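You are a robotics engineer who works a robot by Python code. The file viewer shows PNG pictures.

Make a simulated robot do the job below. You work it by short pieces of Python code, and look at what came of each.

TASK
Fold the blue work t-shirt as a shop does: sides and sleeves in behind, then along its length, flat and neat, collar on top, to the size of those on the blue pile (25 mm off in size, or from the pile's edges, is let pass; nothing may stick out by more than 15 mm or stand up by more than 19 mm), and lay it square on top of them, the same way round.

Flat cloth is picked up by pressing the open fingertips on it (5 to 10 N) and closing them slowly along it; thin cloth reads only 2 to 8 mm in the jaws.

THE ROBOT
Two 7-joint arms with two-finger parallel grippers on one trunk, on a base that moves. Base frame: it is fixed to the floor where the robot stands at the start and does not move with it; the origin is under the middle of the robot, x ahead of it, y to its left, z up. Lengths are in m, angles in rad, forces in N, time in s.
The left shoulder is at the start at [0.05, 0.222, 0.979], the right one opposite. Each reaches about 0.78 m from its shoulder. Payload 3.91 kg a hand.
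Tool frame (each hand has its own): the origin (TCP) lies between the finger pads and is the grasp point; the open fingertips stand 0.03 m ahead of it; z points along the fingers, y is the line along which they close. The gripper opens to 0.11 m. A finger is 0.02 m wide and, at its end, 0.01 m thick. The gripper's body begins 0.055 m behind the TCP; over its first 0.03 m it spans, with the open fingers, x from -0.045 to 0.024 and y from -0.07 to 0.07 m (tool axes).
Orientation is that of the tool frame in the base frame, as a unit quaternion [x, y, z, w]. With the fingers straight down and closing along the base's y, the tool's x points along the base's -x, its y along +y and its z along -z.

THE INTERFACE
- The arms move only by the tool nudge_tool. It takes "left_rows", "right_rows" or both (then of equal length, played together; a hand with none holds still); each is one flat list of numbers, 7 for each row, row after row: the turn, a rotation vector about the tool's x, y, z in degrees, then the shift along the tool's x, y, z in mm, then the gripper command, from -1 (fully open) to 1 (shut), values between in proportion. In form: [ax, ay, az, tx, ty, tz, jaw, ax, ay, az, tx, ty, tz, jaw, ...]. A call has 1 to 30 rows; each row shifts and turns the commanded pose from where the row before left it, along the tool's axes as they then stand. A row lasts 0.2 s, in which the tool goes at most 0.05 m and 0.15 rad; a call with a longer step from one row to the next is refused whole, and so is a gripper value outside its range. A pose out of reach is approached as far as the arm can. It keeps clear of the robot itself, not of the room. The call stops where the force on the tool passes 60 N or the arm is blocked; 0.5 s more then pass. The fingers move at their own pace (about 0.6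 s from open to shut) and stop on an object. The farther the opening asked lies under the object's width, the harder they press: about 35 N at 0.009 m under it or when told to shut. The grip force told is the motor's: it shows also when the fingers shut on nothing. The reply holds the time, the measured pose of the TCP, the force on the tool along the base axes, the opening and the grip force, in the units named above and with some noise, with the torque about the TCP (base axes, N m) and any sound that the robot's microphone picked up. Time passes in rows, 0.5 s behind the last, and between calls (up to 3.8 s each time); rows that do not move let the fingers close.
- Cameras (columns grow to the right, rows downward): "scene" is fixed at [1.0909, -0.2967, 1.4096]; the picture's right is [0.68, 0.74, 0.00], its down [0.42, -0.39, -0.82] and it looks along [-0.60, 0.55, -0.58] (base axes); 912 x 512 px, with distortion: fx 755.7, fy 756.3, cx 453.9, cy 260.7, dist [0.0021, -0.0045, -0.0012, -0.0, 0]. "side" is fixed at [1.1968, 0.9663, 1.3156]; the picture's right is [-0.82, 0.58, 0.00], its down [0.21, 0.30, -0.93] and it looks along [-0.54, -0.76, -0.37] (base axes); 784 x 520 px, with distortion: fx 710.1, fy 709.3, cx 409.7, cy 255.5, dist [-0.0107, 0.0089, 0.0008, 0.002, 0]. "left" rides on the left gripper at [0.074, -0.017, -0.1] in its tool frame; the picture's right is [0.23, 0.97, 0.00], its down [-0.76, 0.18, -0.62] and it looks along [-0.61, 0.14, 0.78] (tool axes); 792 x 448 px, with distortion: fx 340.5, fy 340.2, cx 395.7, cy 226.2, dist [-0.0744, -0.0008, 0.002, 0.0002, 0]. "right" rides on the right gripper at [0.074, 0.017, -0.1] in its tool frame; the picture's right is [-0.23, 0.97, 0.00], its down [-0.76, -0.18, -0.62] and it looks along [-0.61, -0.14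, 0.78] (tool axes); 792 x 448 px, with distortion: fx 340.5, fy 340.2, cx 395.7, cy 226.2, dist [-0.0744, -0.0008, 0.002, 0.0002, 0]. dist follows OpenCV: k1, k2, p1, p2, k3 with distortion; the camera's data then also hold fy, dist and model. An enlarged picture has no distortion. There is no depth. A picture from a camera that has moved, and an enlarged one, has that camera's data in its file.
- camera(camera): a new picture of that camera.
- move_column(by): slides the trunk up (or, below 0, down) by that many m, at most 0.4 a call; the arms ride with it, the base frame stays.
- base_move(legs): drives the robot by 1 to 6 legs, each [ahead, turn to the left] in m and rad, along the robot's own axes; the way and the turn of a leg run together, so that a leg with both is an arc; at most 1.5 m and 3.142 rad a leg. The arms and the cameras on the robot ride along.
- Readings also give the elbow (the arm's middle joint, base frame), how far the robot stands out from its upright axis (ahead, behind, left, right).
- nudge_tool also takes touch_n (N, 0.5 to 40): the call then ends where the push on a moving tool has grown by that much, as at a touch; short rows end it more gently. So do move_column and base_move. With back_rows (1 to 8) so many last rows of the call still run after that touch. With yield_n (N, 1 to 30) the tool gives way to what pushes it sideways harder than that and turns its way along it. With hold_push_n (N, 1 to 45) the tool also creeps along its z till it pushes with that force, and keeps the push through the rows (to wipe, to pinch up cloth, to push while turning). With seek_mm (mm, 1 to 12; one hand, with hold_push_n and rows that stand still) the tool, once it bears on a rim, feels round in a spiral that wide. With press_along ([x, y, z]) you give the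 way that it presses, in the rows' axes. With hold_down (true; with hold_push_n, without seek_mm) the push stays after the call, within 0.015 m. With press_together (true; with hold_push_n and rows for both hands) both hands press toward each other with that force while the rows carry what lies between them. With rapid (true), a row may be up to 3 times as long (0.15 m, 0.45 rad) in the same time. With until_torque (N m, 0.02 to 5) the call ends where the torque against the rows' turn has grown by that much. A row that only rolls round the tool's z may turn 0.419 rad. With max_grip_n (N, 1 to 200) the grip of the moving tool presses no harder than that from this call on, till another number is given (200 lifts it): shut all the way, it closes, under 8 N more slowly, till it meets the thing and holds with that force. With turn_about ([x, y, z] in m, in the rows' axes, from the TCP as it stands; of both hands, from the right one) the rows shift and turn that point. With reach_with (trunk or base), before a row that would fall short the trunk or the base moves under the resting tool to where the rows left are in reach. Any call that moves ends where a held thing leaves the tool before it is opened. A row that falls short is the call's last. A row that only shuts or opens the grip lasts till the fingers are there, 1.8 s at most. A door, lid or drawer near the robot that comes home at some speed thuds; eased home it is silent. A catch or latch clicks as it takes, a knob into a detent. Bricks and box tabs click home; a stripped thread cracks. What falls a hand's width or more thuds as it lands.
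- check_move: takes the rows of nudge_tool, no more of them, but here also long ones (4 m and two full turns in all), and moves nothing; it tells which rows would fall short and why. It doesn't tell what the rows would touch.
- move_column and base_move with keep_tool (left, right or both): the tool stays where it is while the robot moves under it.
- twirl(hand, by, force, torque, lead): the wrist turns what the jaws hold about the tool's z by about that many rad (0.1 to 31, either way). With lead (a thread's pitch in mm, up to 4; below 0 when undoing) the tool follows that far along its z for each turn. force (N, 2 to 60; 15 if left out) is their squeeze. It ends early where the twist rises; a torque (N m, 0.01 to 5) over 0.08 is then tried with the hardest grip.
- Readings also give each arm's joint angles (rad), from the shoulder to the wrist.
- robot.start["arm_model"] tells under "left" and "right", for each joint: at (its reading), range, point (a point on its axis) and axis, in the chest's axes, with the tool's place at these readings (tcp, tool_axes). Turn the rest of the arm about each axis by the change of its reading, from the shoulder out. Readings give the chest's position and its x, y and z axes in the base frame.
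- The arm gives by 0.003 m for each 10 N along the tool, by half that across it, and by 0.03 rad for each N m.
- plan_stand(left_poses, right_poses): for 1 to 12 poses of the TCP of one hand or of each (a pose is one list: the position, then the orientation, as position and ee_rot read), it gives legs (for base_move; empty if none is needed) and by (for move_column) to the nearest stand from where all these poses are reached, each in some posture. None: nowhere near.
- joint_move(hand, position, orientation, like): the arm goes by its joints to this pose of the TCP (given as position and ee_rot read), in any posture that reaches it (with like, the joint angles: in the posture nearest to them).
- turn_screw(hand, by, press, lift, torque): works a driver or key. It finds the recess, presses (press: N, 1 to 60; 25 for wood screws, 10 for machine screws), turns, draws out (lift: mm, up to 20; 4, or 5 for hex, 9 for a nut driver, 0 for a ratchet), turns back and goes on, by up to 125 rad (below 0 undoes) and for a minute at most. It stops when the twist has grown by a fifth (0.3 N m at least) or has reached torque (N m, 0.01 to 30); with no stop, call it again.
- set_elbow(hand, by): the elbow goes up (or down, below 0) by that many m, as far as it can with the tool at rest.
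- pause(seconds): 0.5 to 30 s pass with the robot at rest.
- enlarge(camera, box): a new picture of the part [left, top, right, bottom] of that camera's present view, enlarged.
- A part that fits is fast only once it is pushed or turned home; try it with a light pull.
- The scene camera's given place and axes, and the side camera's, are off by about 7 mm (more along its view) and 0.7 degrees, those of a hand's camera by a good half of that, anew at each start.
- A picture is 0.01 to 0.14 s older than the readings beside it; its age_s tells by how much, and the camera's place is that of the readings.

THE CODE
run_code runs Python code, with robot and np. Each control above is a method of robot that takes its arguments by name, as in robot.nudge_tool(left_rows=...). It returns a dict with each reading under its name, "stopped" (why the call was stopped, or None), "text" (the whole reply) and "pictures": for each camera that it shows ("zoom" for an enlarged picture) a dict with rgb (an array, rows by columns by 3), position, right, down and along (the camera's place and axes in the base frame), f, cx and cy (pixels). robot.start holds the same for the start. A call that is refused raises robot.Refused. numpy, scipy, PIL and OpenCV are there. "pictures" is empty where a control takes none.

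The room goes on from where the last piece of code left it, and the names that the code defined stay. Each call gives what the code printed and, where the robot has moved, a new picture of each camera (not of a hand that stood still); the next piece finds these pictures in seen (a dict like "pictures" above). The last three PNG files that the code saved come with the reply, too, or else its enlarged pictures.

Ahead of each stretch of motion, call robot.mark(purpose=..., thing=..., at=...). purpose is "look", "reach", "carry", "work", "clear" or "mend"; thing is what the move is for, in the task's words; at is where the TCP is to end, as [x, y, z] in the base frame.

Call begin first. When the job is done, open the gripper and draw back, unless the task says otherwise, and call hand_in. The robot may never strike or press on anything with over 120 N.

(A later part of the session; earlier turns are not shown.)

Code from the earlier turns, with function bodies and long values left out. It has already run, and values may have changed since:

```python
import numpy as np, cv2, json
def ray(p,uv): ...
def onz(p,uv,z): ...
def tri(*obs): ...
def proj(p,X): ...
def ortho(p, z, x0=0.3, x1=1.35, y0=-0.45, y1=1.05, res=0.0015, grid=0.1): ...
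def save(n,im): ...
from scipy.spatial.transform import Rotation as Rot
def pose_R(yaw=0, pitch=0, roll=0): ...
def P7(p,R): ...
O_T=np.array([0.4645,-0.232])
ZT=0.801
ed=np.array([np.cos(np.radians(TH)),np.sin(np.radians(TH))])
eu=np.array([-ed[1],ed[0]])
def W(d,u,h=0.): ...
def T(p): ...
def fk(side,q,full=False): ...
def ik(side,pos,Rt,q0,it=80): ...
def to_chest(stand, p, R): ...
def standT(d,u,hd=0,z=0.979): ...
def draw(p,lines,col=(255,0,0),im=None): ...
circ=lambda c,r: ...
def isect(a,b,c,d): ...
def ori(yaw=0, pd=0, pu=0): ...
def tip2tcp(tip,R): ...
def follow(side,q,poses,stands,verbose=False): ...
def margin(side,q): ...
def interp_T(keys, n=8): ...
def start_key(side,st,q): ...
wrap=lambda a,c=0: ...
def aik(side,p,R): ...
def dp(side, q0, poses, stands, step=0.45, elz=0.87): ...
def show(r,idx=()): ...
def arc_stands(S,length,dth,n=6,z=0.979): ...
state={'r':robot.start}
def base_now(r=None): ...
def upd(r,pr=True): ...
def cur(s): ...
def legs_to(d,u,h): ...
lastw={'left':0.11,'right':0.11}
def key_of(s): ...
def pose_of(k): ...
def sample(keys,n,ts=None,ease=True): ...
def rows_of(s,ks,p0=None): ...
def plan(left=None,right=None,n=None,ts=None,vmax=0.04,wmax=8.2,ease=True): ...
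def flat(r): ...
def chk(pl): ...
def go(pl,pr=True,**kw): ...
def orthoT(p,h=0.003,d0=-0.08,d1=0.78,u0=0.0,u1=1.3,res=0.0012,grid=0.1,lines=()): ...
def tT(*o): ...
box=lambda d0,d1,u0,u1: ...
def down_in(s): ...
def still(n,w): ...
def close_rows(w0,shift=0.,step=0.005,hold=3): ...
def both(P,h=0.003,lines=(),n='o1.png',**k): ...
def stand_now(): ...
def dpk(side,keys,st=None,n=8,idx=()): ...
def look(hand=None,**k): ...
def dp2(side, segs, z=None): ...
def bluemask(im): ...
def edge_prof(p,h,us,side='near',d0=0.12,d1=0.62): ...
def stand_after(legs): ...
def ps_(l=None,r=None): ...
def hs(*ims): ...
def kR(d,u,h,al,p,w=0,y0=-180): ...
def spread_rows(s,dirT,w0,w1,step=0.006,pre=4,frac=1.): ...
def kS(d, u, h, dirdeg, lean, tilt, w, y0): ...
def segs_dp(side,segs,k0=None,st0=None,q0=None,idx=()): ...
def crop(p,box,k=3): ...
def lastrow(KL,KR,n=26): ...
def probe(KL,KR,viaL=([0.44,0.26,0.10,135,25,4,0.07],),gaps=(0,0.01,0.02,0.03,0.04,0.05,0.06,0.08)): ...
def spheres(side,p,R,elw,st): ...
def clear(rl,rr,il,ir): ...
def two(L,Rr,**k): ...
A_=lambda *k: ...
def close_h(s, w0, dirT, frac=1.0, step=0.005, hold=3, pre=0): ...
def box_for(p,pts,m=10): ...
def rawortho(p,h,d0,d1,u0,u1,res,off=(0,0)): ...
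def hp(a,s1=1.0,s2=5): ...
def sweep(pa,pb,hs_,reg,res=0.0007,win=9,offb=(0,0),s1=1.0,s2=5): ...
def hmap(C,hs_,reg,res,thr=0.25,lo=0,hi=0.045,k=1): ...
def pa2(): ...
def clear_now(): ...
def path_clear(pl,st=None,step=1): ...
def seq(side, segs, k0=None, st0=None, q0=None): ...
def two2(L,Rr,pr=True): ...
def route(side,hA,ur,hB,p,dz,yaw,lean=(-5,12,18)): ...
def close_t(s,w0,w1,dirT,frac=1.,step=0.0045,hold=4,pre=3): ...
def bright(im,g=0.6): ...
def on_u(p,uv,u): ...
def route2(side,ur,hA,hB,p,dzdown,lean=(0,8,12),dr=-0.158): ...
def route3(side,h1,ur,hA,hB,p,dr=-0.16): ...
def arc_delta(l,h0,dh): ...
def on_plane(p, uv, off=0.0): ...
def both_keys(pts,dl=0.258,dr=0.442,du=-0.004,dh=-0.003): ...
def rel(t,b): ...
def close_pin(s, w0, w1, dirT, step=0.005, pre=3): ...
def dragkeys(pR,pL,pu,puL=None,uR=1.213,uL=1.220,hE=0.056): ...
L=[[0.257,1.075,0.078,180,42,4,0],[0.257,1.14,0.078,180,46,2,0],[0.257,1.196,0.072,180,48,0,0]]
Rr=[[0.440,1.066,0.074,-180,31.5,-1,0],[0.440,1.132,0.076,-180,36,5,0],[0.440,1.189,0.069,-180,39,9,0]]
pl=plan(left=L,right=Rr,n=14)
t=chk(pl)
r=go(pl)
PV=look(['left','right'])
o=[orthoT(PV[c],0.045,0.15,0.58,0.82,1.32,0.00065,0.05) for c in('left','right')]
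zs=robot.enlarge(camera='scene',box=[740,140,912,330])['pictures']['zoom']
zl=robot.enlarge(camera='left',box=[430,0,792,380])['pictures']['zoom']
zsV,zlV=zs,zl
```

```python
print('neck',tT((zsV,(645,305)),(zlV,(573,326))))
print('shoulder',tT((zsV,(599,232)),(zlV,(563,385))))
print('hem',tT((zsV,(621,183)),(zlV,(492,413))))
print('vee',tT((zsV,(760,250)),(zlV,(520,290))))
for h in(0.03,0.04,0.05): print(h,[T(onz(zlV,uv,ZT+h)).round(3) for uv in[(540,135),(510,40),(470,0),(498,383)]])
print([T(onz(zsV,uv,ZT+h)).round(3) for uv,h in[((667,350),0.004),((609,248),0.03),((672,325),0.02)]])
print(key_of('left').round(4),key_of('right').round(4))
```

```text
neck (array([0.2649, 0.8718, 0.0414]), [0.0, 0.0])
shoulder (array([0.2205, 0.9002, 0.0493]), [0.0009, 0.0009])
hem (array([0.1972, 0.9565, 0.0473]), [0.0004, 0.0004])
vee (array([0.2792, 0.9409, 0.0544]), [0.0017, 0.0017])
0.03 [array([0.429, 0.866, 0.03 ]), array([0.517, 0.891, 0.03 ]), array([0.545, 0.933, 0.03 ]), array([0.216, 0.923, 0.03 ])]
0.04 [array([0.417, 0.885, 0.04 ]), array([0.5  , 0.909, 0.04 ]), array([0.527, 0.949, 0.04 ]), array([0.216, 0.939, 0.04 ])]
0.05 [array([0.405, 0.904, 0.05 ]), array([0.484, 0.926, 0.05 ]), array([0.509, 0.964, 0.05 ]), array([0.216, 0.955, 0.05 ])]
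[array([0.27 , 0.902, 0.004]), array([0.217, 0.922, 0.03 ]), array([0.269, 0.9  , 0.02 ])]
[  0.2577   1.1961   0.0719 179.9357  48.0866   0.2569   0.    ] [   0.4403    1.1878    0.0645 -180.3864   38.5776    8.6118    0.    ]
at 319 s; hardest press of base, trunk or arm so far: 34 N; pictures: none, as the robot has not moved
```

```python
L=[[0.258,1.221,0.056,180,48,3,0]]
Rr=[[0.440,1.209,0.055,-180,40,10,0]]
pl=plan(left=L,right=Rr,n=5)
print(path_clear(pl));t=chk(pl)
assert 'every row' in t
robot.mark(purpose='carry',thing='blue work t-shirt onto the blue pile',at=[float(v) for v in pose_of(Rr[-1])[0]])
r=go(pl)
print(clear_now(),T(np.array(r['left_elbow'])))
PW=look(['left','right'])
zsW=robot.enlarge(camera='scene',box=[740,140,912,330])['pictures']['zoom']
zlW=robot.enlarge(camera='left',box=[430,0,792,380])['pictures']['zoom']
save('a.png',bright(zsW['rgb'],0.55));save('b.png',bright(zlW['rgb'],0.6))
```

```text
('margins', 0.64, 0.32, 'D', np.float64(0.379), np.float64(0.567), [0.026, 0.026, 0.025, 0.024, 0.024], (0.024, 'cam-wrist'))
check 5 every row is in reach
t 320.7 stopped None base [-0.166  0.846 34.853] chest z 0.9836
  left tip [0.258  1.218  0.0596] w 0.0084 g 35.0 F [-2.8, -4.4, 6.5] q [1.904, 0.691, -1.909, 1.88, -2.004, 0.726, 0.86]
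  right tip [0.4399 1.2075 0.0574] w 0.0084 g 20.0 F [-1.3, -3.2, 3.1] q [1.71, -0.08, -1.751, 0.677, -2.004, 1.267, 1.459]
[(0.024, 'cam-wrist'), (0.037, 'cam-fore'), (0.054, 'cam-flange'), (0.07, 'flange-wrist'), (0.072, 'body-wrist')] [-0.16222616  1.33461939  0.255     ]
at 321 s; hardest press of base, trunk or arm so far: 34 N; pictures: scene, right, left, side, a.png, b.png
```

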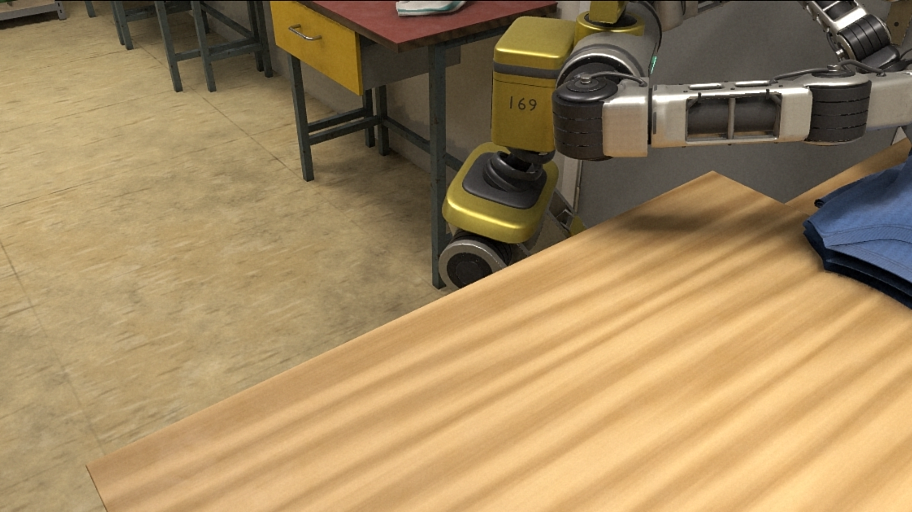

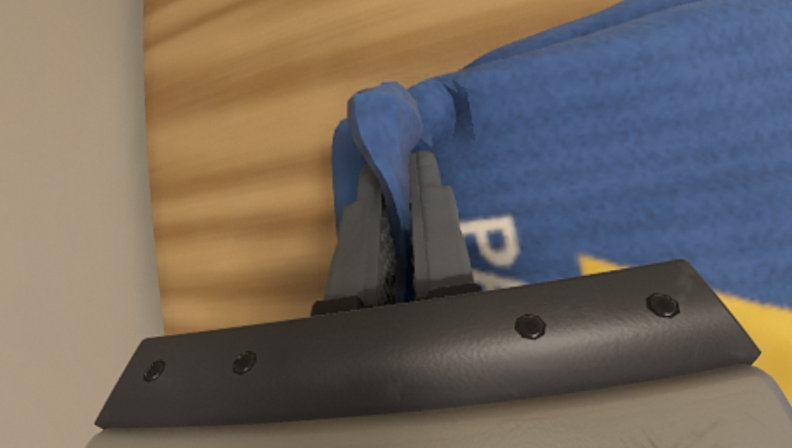

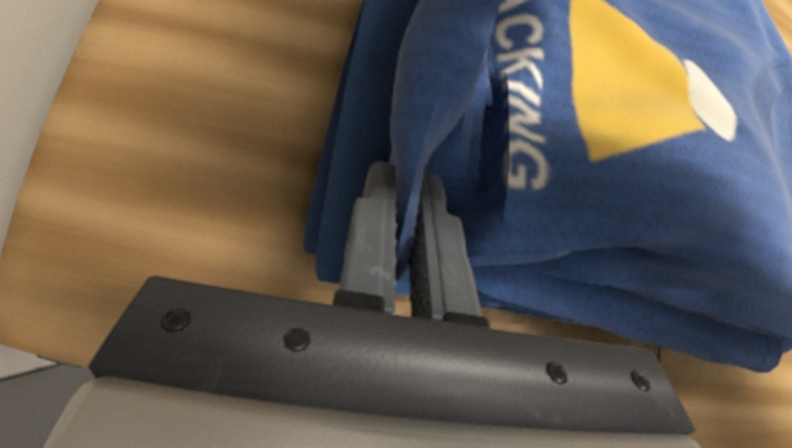

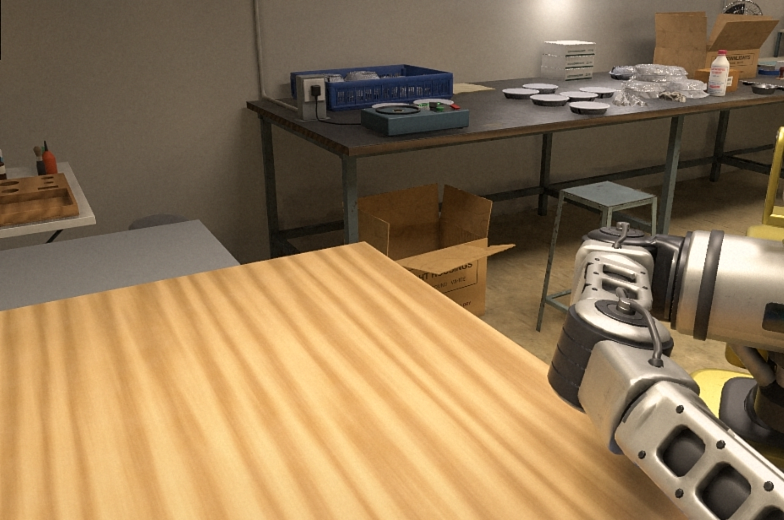

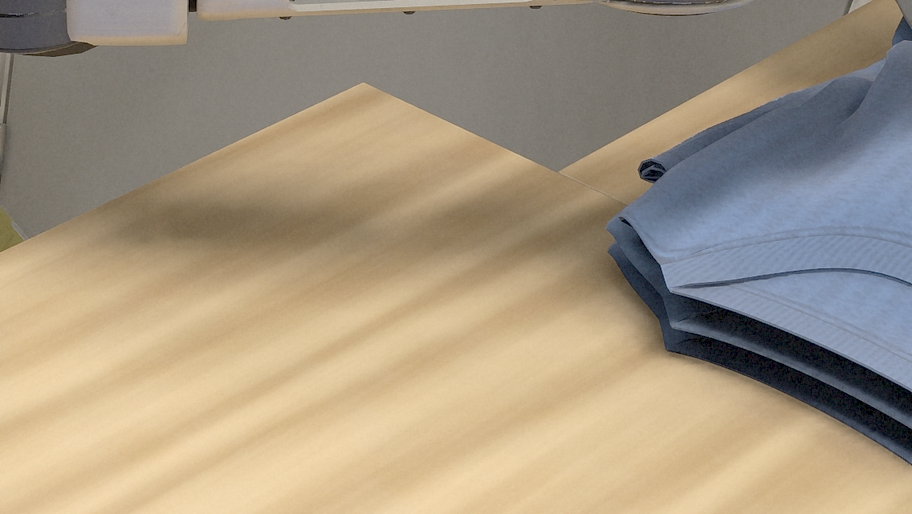

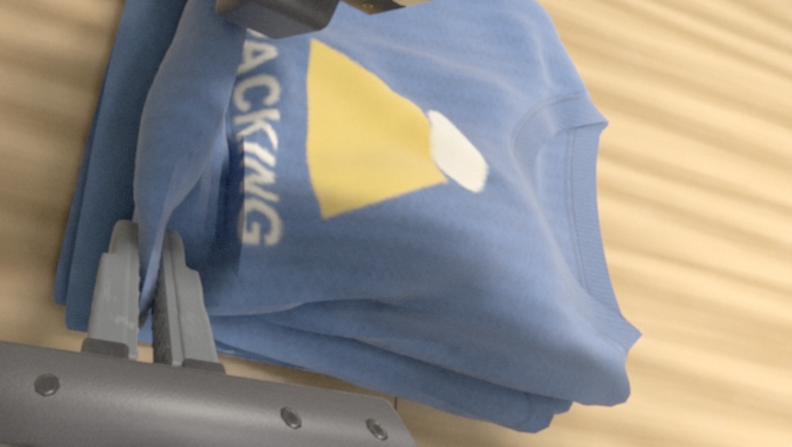

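```python
print('neck',tT((zsW,(668,291)),(zlW,(641,335))))
print('shoulder',tT((zsW,(620,217)),(zlW,(628,400))))
print('hem',tT((zsW,(639,172)),(zlW,(545,430))))
for h in(0.035,0.045): print(h,[T(onz(zlW,uv,ZT+h)).round(3) for uv in[(608,124),(550,15)]])
```

```text
neck (array([0.2658, 0.8874, 0.0443]), [0.001, 0.001])
shoulder (array([0.2207, 0.9178, 0.0516]), [0.001, 0.001])
hem (array([0.1973, 0.9731, 0.048 ]), [0.0003, 0.0003])
0.035 [array([0.431, 0.871, 0.035]), array([0.52 , 0.917, 0.035])]
0.045 [array([0.418, 0.893, 0.045]), array([0.501, 0.936, 0.045])]
at 321 s; hardest press of base, trunk or arm so far: 34 N; pictures: none, as the robot has not moved
```

```python
lastw['left']=0.008;lastw['right']=0.008
L=[[0.258,1.226,0.062,180,48,4,0.024],[0.258,1.235,0.067,180,48,5,0.04],[0.258,1.247,0.075,180,47,7,0.04],[0.256,1.260,0.072,180,46,9,0.04],[0.255,1.262,0.058,180,46,10,0.04]]
Rr=[[0.440,1.215,0.061,-180,40,12,0.024],[0.440,1.224,0.068,-180,40,15,0.04],[0.442,1.239,0.080,-180,40,19,0.04],[0.446,1.254,0.078,-180,40,23,0.04],[0.448,1.256,0.062,-180,40,24,0.04]]
pl=plan(left=L,right=Rr,n=13,ease=False,ts=[0,2/13,5/13,7/13,10/13,1])
print(path_clear(pl));t=chk(pl)
o=dp('left',state['r']['left_joint angles'],[pose_of(k) for k in pl['keys']['left']],[stand_now()]*13)
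st=stand_now();Rz=Rot.from_euler('z',st[2]).as_matrix();print(T(Rz@o['el'][-1]+np.array([st[0],st[1],st[3]])))
```

```text
('margins', 0.65, 0.28, 'D', np.float64(0.392), np.float64(0.573), [0.024, 0.025, 0.027, 0.028, 0.03, 0.032, 0.034, 0.036, 0.038, 0.04, 0.042, 0.043, 0.043], (0.024, 'cam-wrist'))
check 13 every row is in reach
[-0.16502556  1.34246319  0.17279327]
at 321 s; hardest press of base, trunk or arm so far: 34 N; pictures: scene, side
```

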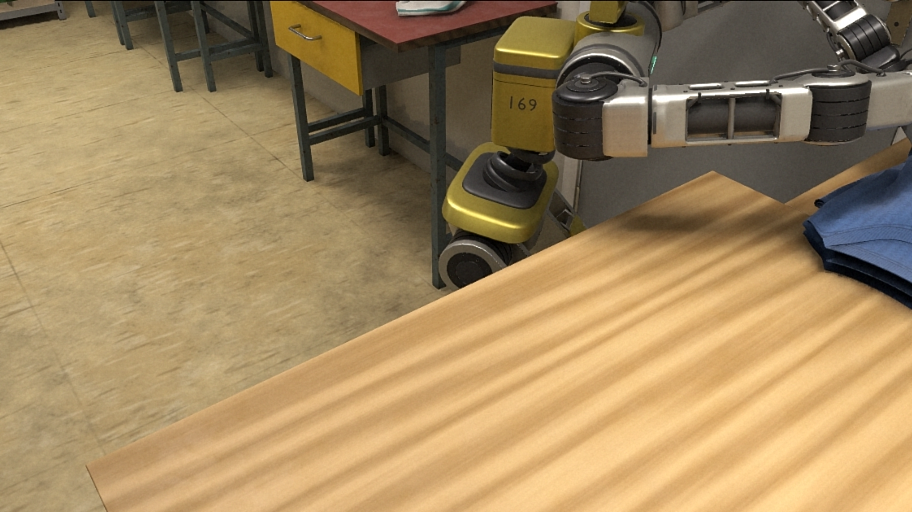

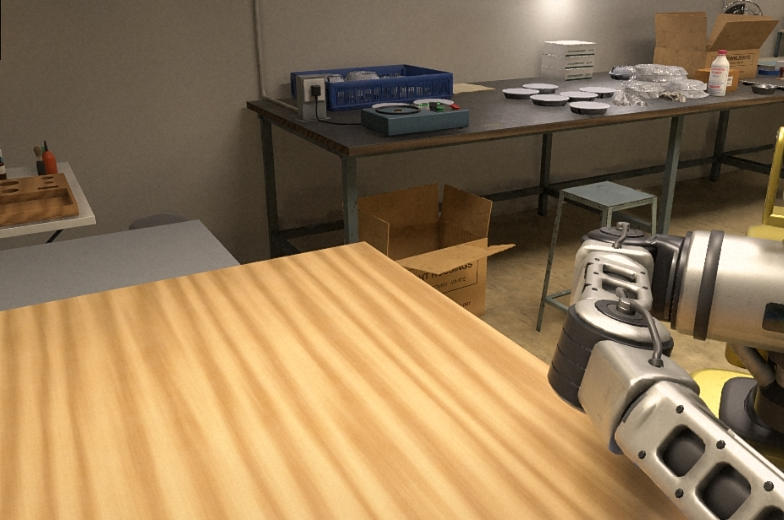

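```python
robot.mark(purpose='work',thing='blue work t-shirt: lay the fold flat',at=[float(v) for v in pose_of(Rr[-1])[0]])
r=go(pl)
print(clear_now(),T(np.array(r['left_elbow'])))
PX=look(['left','right'])
```

```text
t 323.7 stopped None base [-0.166  0.846 34.853] chest z 0.9833
  left tip [0.2549 1.2639 0.0589] w 0.0406 g 0.1 F [-1.1, -1.4, 7.4] q [1.944, 0.693, -1.963, 1.826, -2.012, 0.787, 0.792]
  right tip [0.4474 1.2573 0.0635] w 0.0403 g 0.1 F [-1.5, -1.7, 4.6] q [1.67, -0.103, -1.703, 0.597, -2.035, 1.012, 1.489]
[(0.042, 'cam-wrist'), (0.055, 'cam-fore'), (0.068, 'cam-flange'), (0.078, 'body-wrist'), (0.082, 'flange-wrist')] [-0.1651174   1.33333848  0.263     ]
at 324 s; hardest press of base, trunk or arm so far: 34 N; pictures: scene, right, left, side
```

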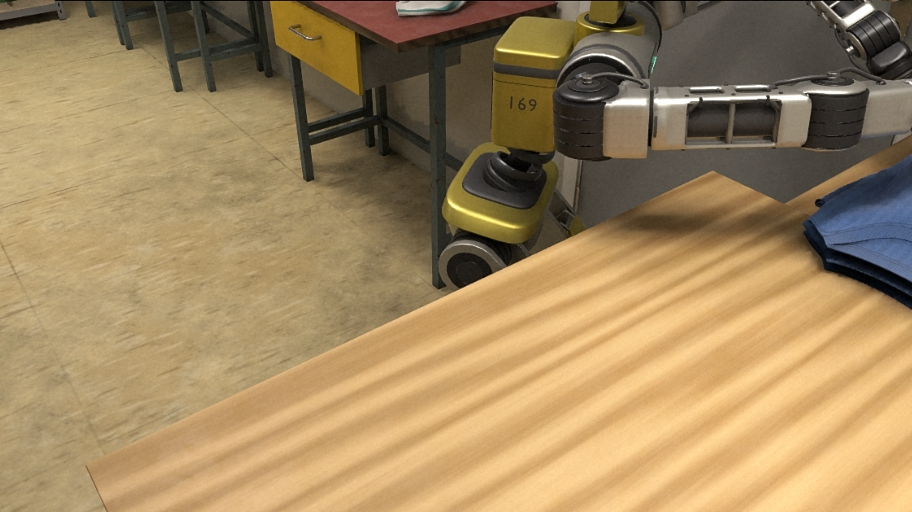

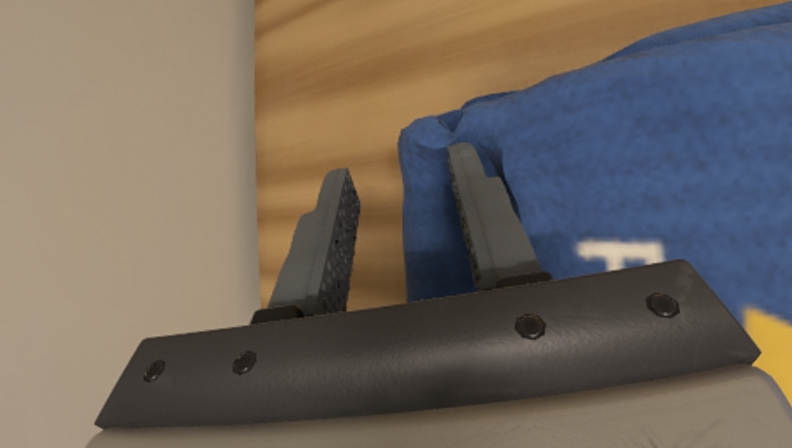

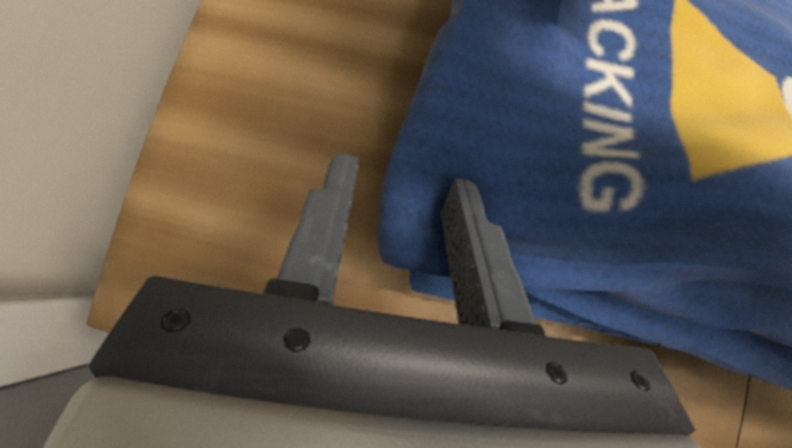

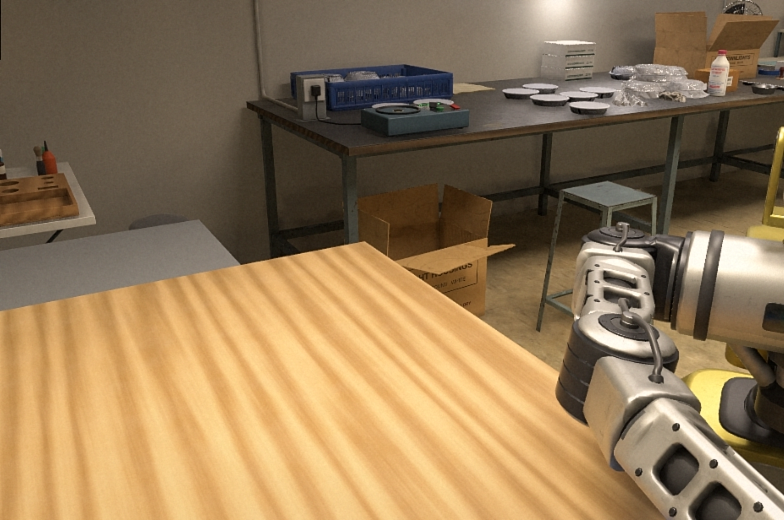

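```python
L=[[0.250,1.262,0.09,180,45,10,0.04],[0.215,1.235,0.15,180,42,8,0.04]]
Rr=[[0.445,1.25,0.095,-180,39,22,0.04],[0.39,1.13,0.16,-180,35,10,0.04]]
pl=plan(left=L,right=Rr,n=7,ts=[0,0.35,1])
print(path_clear(pl));t=chk(pl)
assert 'every row' in t
robot.mark(purpose='clear',thing='blue work t-shirt',at=[float(v) for v in pose_of(Rr[-1])[0]])
r=go(pl)
print(clear_now(),T(np.array(r['left_elbow'])))
PY=look(['left','right'])
o=[orthoT(PY[c],0.05,0.15,0.58,0.82,1.32,0.00065,0.05) for c in('left','right')]
save('c.png',bright(hs(*o),0.7))
```

```text
('margins', 0.63, 0.36, 'D', np.float64(0.391), np.float64(0.575), [0.042, 0.043, 0.045, 0.05, 0.059, 0.069, 0.078], (0.042, 'cam-wrist'))
check 7 every row is in reach
t 325.6 stopped None base [-0.166  0.846 34.853] chest z 0.9838
  left tip [0.2155 1.2349 0.1463] w 0.0406 g 0.1 F [-0.8, -0.2, 1.3] q [2.15, 0.737, -1.859, 1.895, -1.667, 0.997, 0.646]
  right tip [0.3919 1.1291 0.1577] w 0.0403 g 0.0 F [0.2, -0.5, -3.2] q [1.958, 0.243, -1.665, 1.229, -1.827, 1.522, 1.569]
[(0.08, 'cam-wrist'), (0.093, 'cam-fore'), (0.095, 'cam-flange'), (0.102, 'cam-body'), (0.107, 'body-wrist')] [-0.19441038  1.32451118  0.306     ]
at 326 s; hardest press of base, trunk or arm so far: 34 N; pictures: scene, right, left, side, c.png
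```

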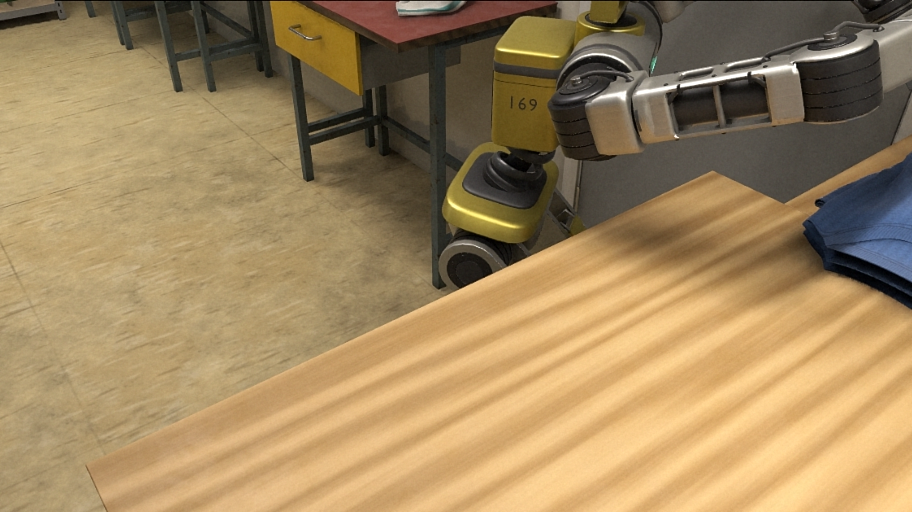

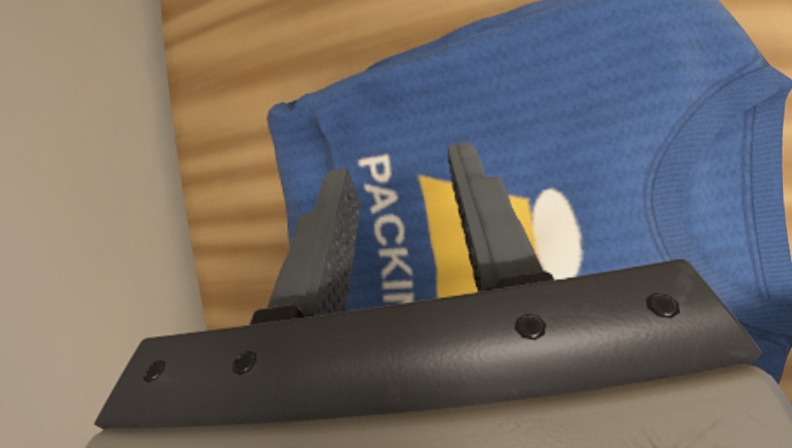

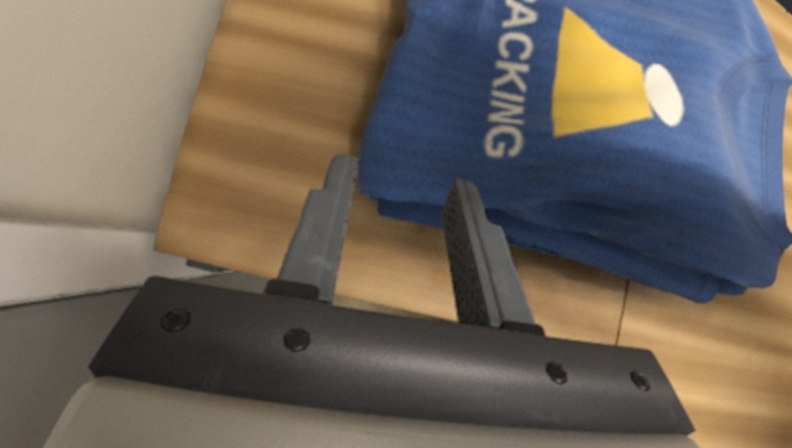

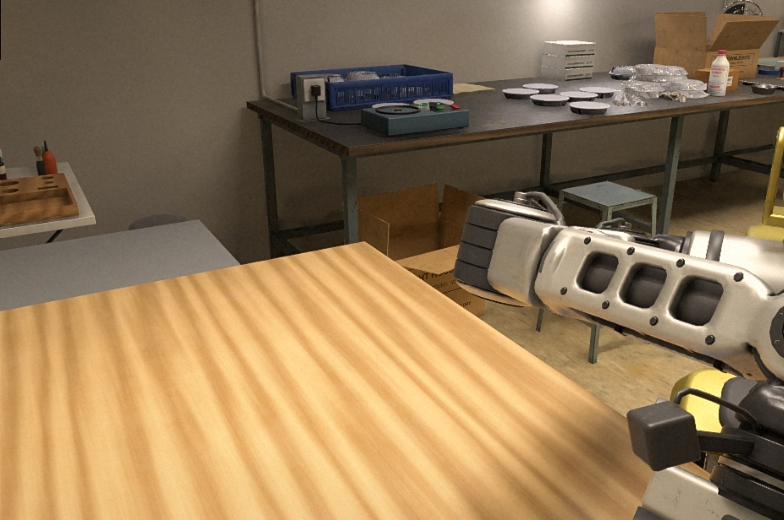

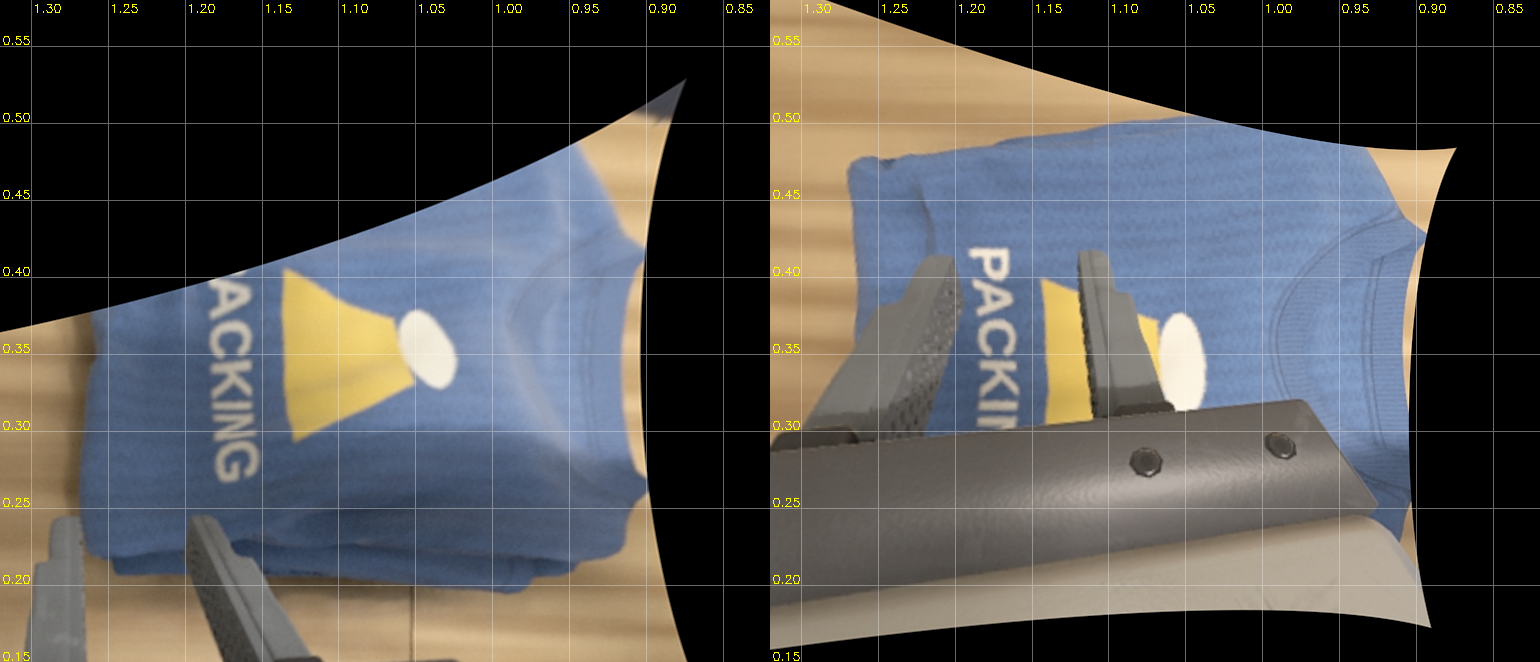

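```python
def zoomset(cam,boxes):
    return [robot.enlarge(camera=cam,box=b)['pictures']['zoom'] for b in boxes]
ZLY=zoomset('left',[[340,0,792,320]])[0];ZRY=zoomset('right',[[250,0,792,330]])[0]
save('a.png',np.vstack([bright(ZLY['rgb'],0.6),bright(ZRY['rgb'],0.7)]))
pl_,pr_,px_=PY['left'],PY['right'],PX['left']
print('yellow far-low',tT((pl_,(565,7)),(pr_,(419,175))))
print('yellow far-top',tT((pl_,(642,66)),(pr_,(529,198))))
print('yellow near-low',tT((pl_,(553,137)),(px_,(692,180))))
print('G',tT((pl_,(503,158)),(px_,(606,212))))
print('neck far',tT((pl_,(790,78)),(pr_,(792,82))))
print('nose near corner',tT((pl_,(361,190)),(px_,(385,259))))
print('pile corner',tT((pl_,(381,215)),(px_,(413,291))))
print('nose far corner',tT((pr_,(270,110)),(PX['right'],(401,133))))
reg=(0.19,0.52,0.88,1.29);hh=np.arange(0.03,0.105,0.002)
C=sweep(pl_,pr_,hh,reg,res=0.0007,win=10,s1=1.5,s2=8);im,H,S=hmap(C,hh,reg,0.0007,0.2,0.03,0.10)
C2=sweep(pl_,px_,hh,reg,res=0.0007,win=10,s1=1.5,s2=8);im2,H2,S2=hmap(C2,hh,reg,0.0007,0.2,0.03,0.10)
save('c.png',hs(im,im2))
```

```text
yellow far-low (array([0.3974, 1.14  , 0.0598]), [0.0013, 0.0013])
yellow far-top (array([0.3711, 1.0667, 0.0521]), [0.0014, 0.0014])
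yellow near-low (array([0.2827, 1.1374, 0.0692]), [0.0014, 0.0014])
G (array([0.2656, 1.1645, 0.0504]), [0.002, 0.002])
neck far (array([0.4295, 0.8839, 0.0368]), [0.0008, 0.0008])
nose near corner (array([0.2188, 1.2605, 0.0609]), [0.001, 0.001])
pile corner (array([0.2078, 1.2444, 0.0308]), [0.0009, 0.0009])
nose far corner (array([0.4617, 1.2448, 0.0799]), [0.0015, 0.0015])
at 326 s; hardest press of base, trunk or arm so far: 34 N; pictures: a.png, c.png
```

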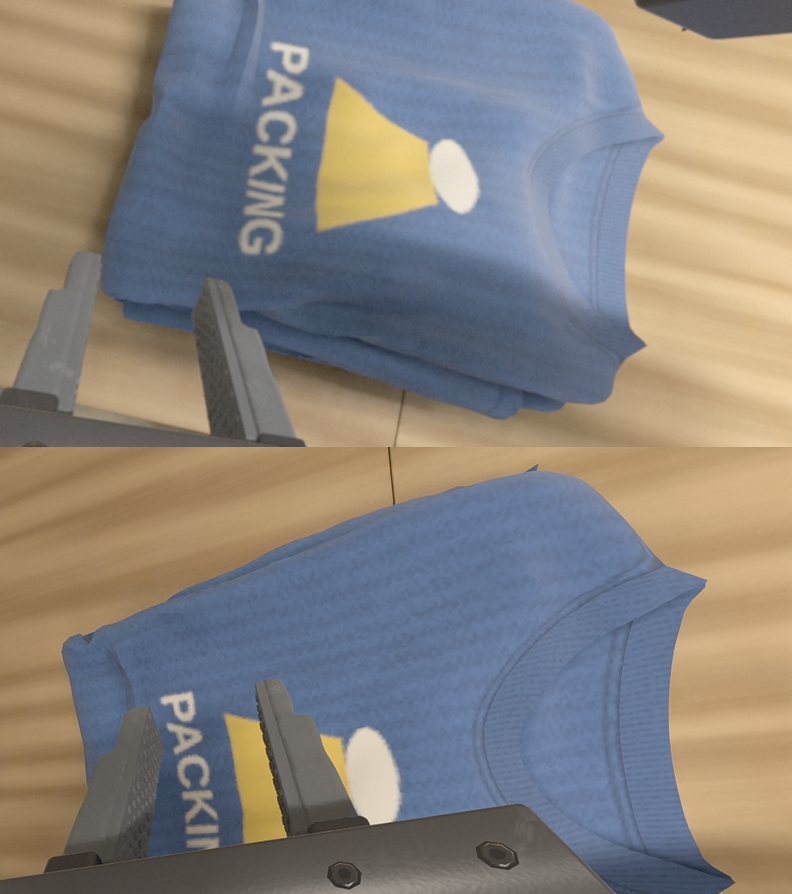

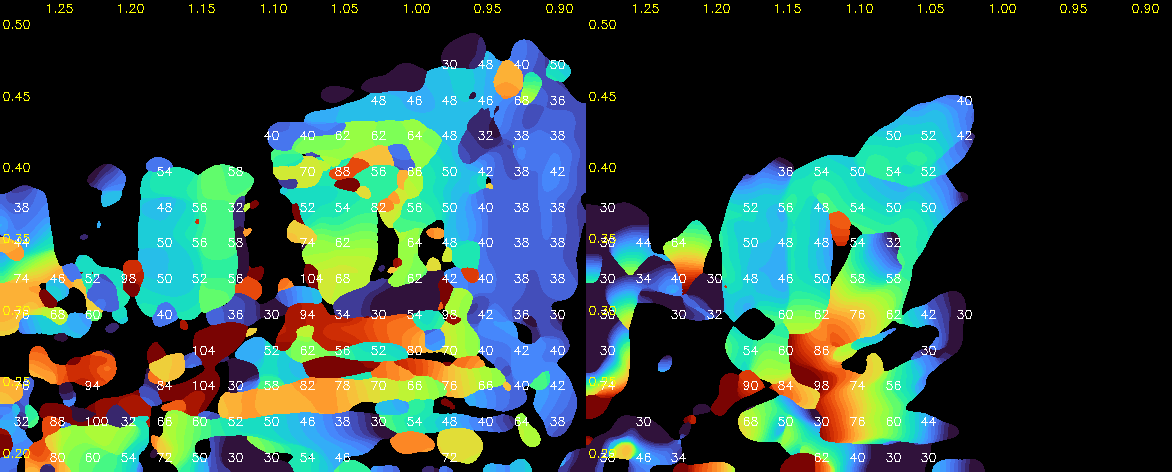

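```python
names=['PA','PB','PC','PD','PE','PF','PG','PH','PI','PJ','PK','PL','PM','PN','PO','PP','PQ','PR','PS']
def th(im,w=396): return cv2.resize(im,(w,224),interpolation=cv2.INTER_AREA)
tiles=[]
for n_ in names[3:]:
    p=globals()[n_]
    for c in('left','right'):
        if isinstance(p,dict) and c in p:
            t_=np.ascontiguousarray(bright(th(p[c]['rgb']),0.7));cv2.putText(t_,n_+c,(5,15),0,0.5,(255,0,0),2);tiles.append(t_)
print(len(tiles))
while len(tiles)%4: tiles.append(np.zeros_like(tiles[0]))
rows_=[np.hstack(tiles[i:i+4]) for i in range(0,len(tiles),4)]
save('a.png',np.vstack(rows_[:4]));save('b.png',np.vstack(rows_[4:]))
```

```text
29
at 326 s; hardest press of base, trunk or arm so far: 34 N; pictures: a.png, b.png
```

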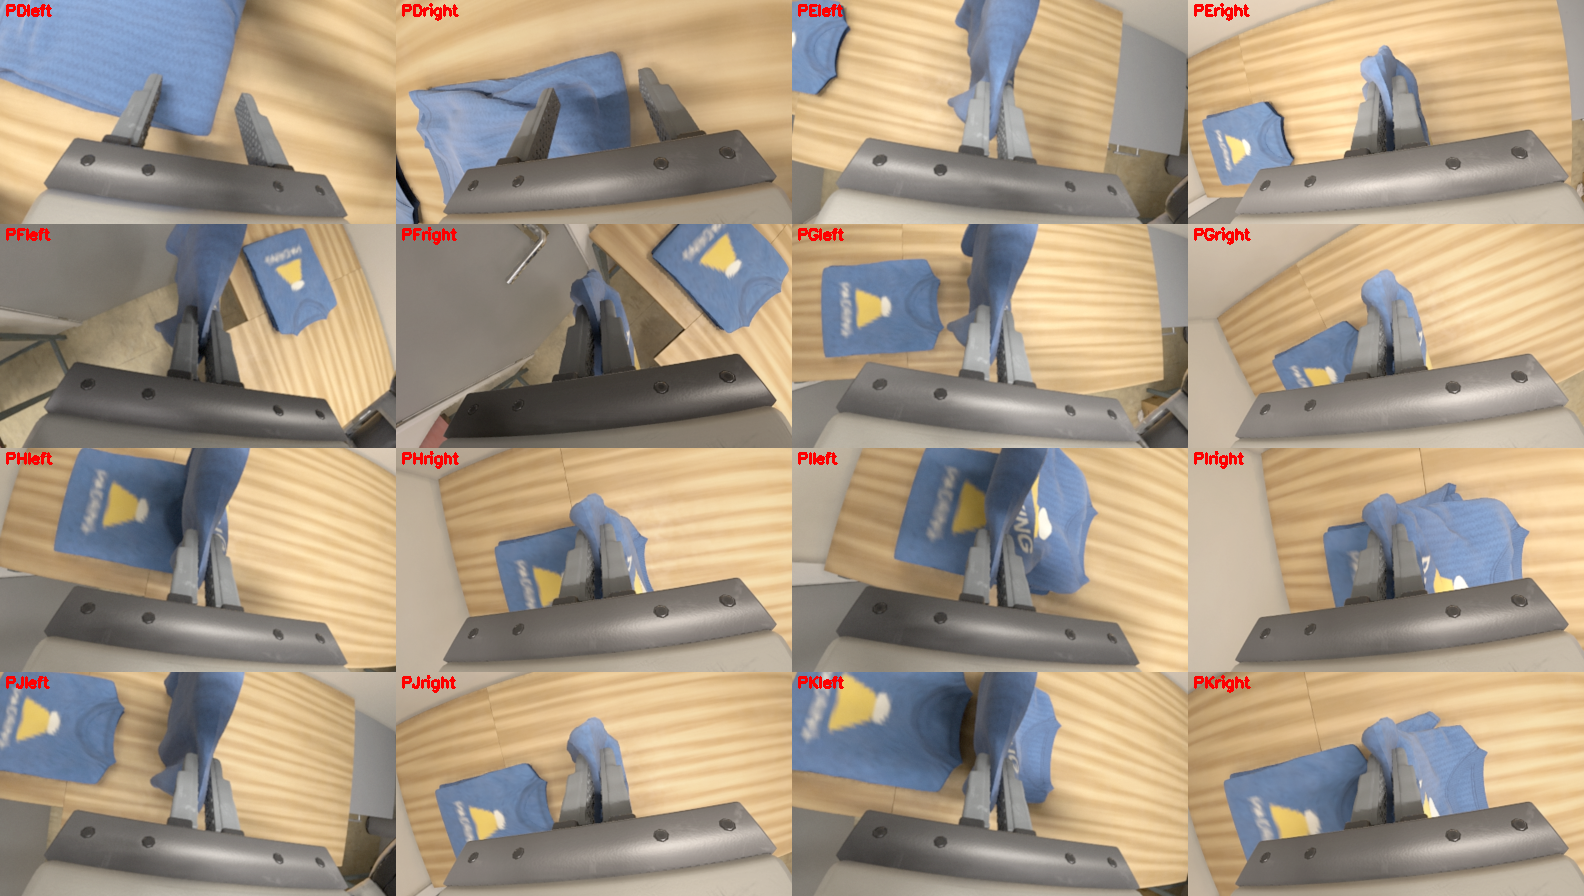

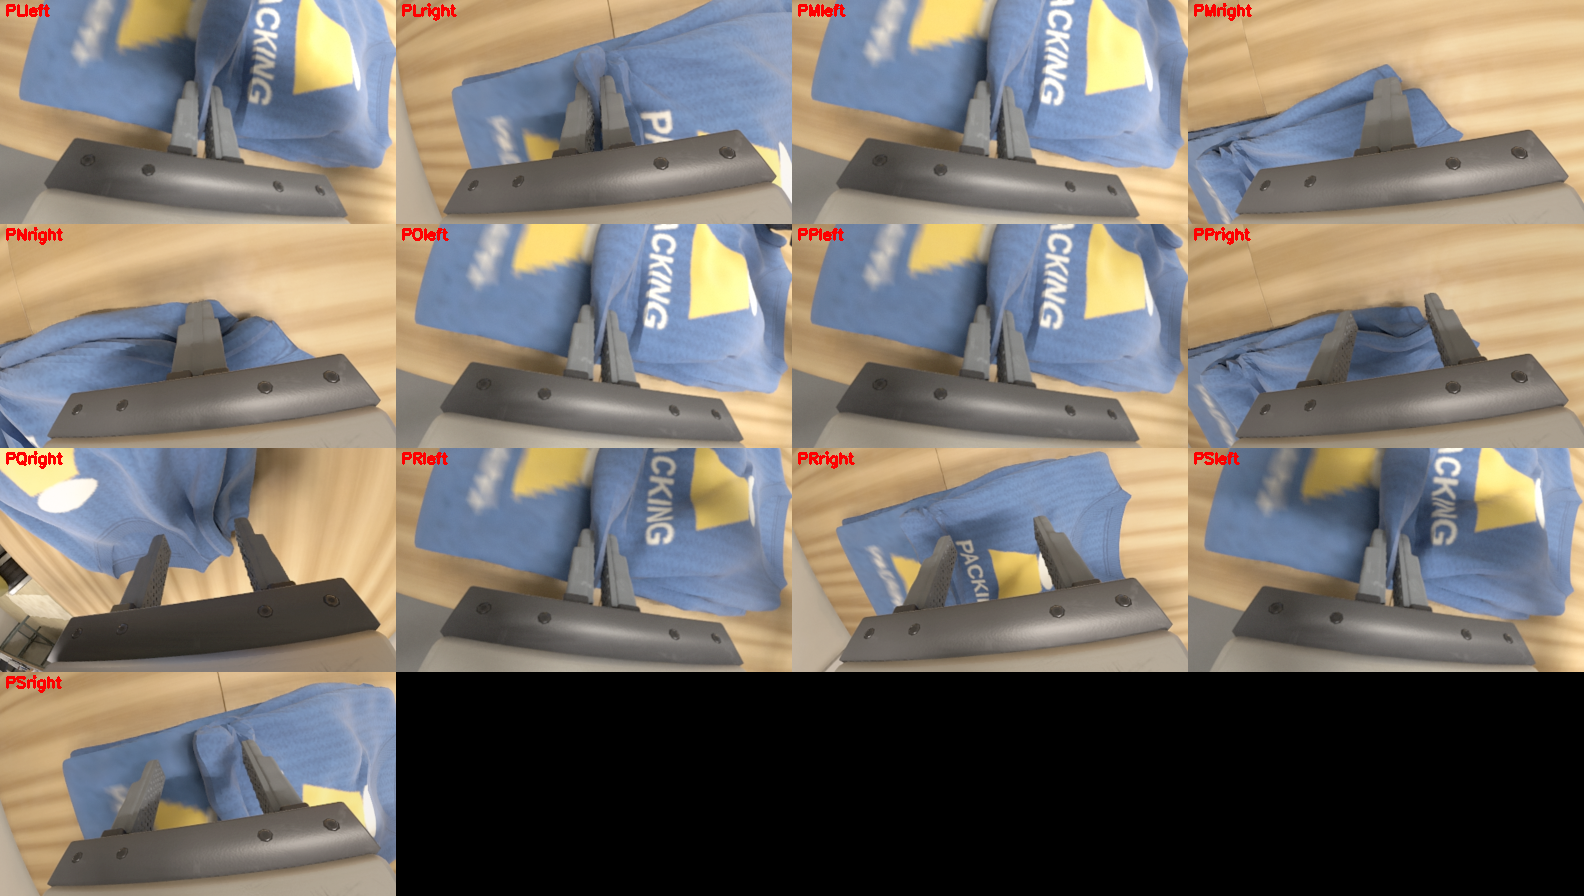

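```python
def hires(cam,nx=3,ny=2,reg=(0.18,0.53,0.87,1.29),h=0.05):
    p=robot.camera(camera=cam)['pictures'][cam];Hh,Ww=p['rgb'].shape[:2]
    g=np.array([W(d,u,h) for d in np.linspace(reg[0],reg[1],25) for u in np.linspace(reg[2],reg[3],25)]);uv=proj(p,g)
    k=(uv[:,0]>0)&(uv[:,0]<Ww)&(uv[:,1]>0)&(uv[:,1]<min(Hh,360));uv=uv[k]
    x0,y0=np.maximum(uv.min(0)-10,0);x1,y1=np.minimum(uv.max(0)+10,[Ww,Hh]);out=[]
    xs=np.linspace(x0,x1,nx+1);ys=np.linspace(y0,y1,ny+1)
    for i in range(nx):
        for j in range(ny):
            b=[max(0,int(xs[i]-12)),max(0,int(ys[j]-12)),min(Ww,int(xs[i+1]+12)),min(Hh,int(ys[j+1]+12))]
            out.append(robot.enlarge(camera=cam,box=b)['pictures']['zoom'])
    return dict(base=p,z=out)
def gridT(reg,res):
    ds=np.arange(reg[1],reg[0],-res);us=np.arange(reg[3],reg[2],-res);return np.meshgrid(ds,us,indexing='ij')
def mos(V,h,reg,res,off=(0,0),color=False,pre='rgb'):
    Dg,Ug=gridT(reg,res);hh=np.broadcast_to(h,Dg.shape).ravel()
    X=np.c_[O_T+(Dg.reshape(-1,1)+off[0])*ed+(Ug.reshape(-1,1)+off[1])*eu,ZT+hh];acc=0;ws=1e-6
    for p in V['z']:
        uv=proj(p,X).astype(np.float32);x=uv[:,0].reshape(Dg.shape);y=uv[:,1].reshape(Dg.shape);Hh,Ww=p['rgb'].shape[:2]
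        w=np.clip(np.minimum(np.minimum(x,Ww-1-x),np.minimum(y,Hh-1-y))/60,0,1)**2
        im=cv2.remap(p[pre],x,y,cv2.INTER_LINEAR).astype(np.float32)
        if im.ndim==3: w=w[...,None]
        acc=acc+im*w;ws=ws+w
    return acc/ws
import time
t0=time.time();VL1=hires('left');VR1=hires('right');print(time.time()-t0,[round(z['f']) for z in VL1['z']+VR1['z']])
reg=(0.18,0.53,0.87,1.29)
a=mos(VL1,0.05,reg,0.0005).astype(np.uint8);b=mos(VR1,0.05,reg,0.0005).astype(np.uint8)
save('c.png',bright(hs(a,b),0.7))
print(T(np.array(VL1['base']['position'])),T(np.array(VR1['base']['position'])))
```

```text
6.836861610412598 [769, 752, 728, 726, 580, 646, 717, 704, 704, 694, 557, 610]
[0.18257752 1.23226334 0.2935    ] [0.37873507 1.0875714  0.3016    ]
at 326 s; hardest press of base, trunk or arm so far: 34 N; pictures: c.png
```

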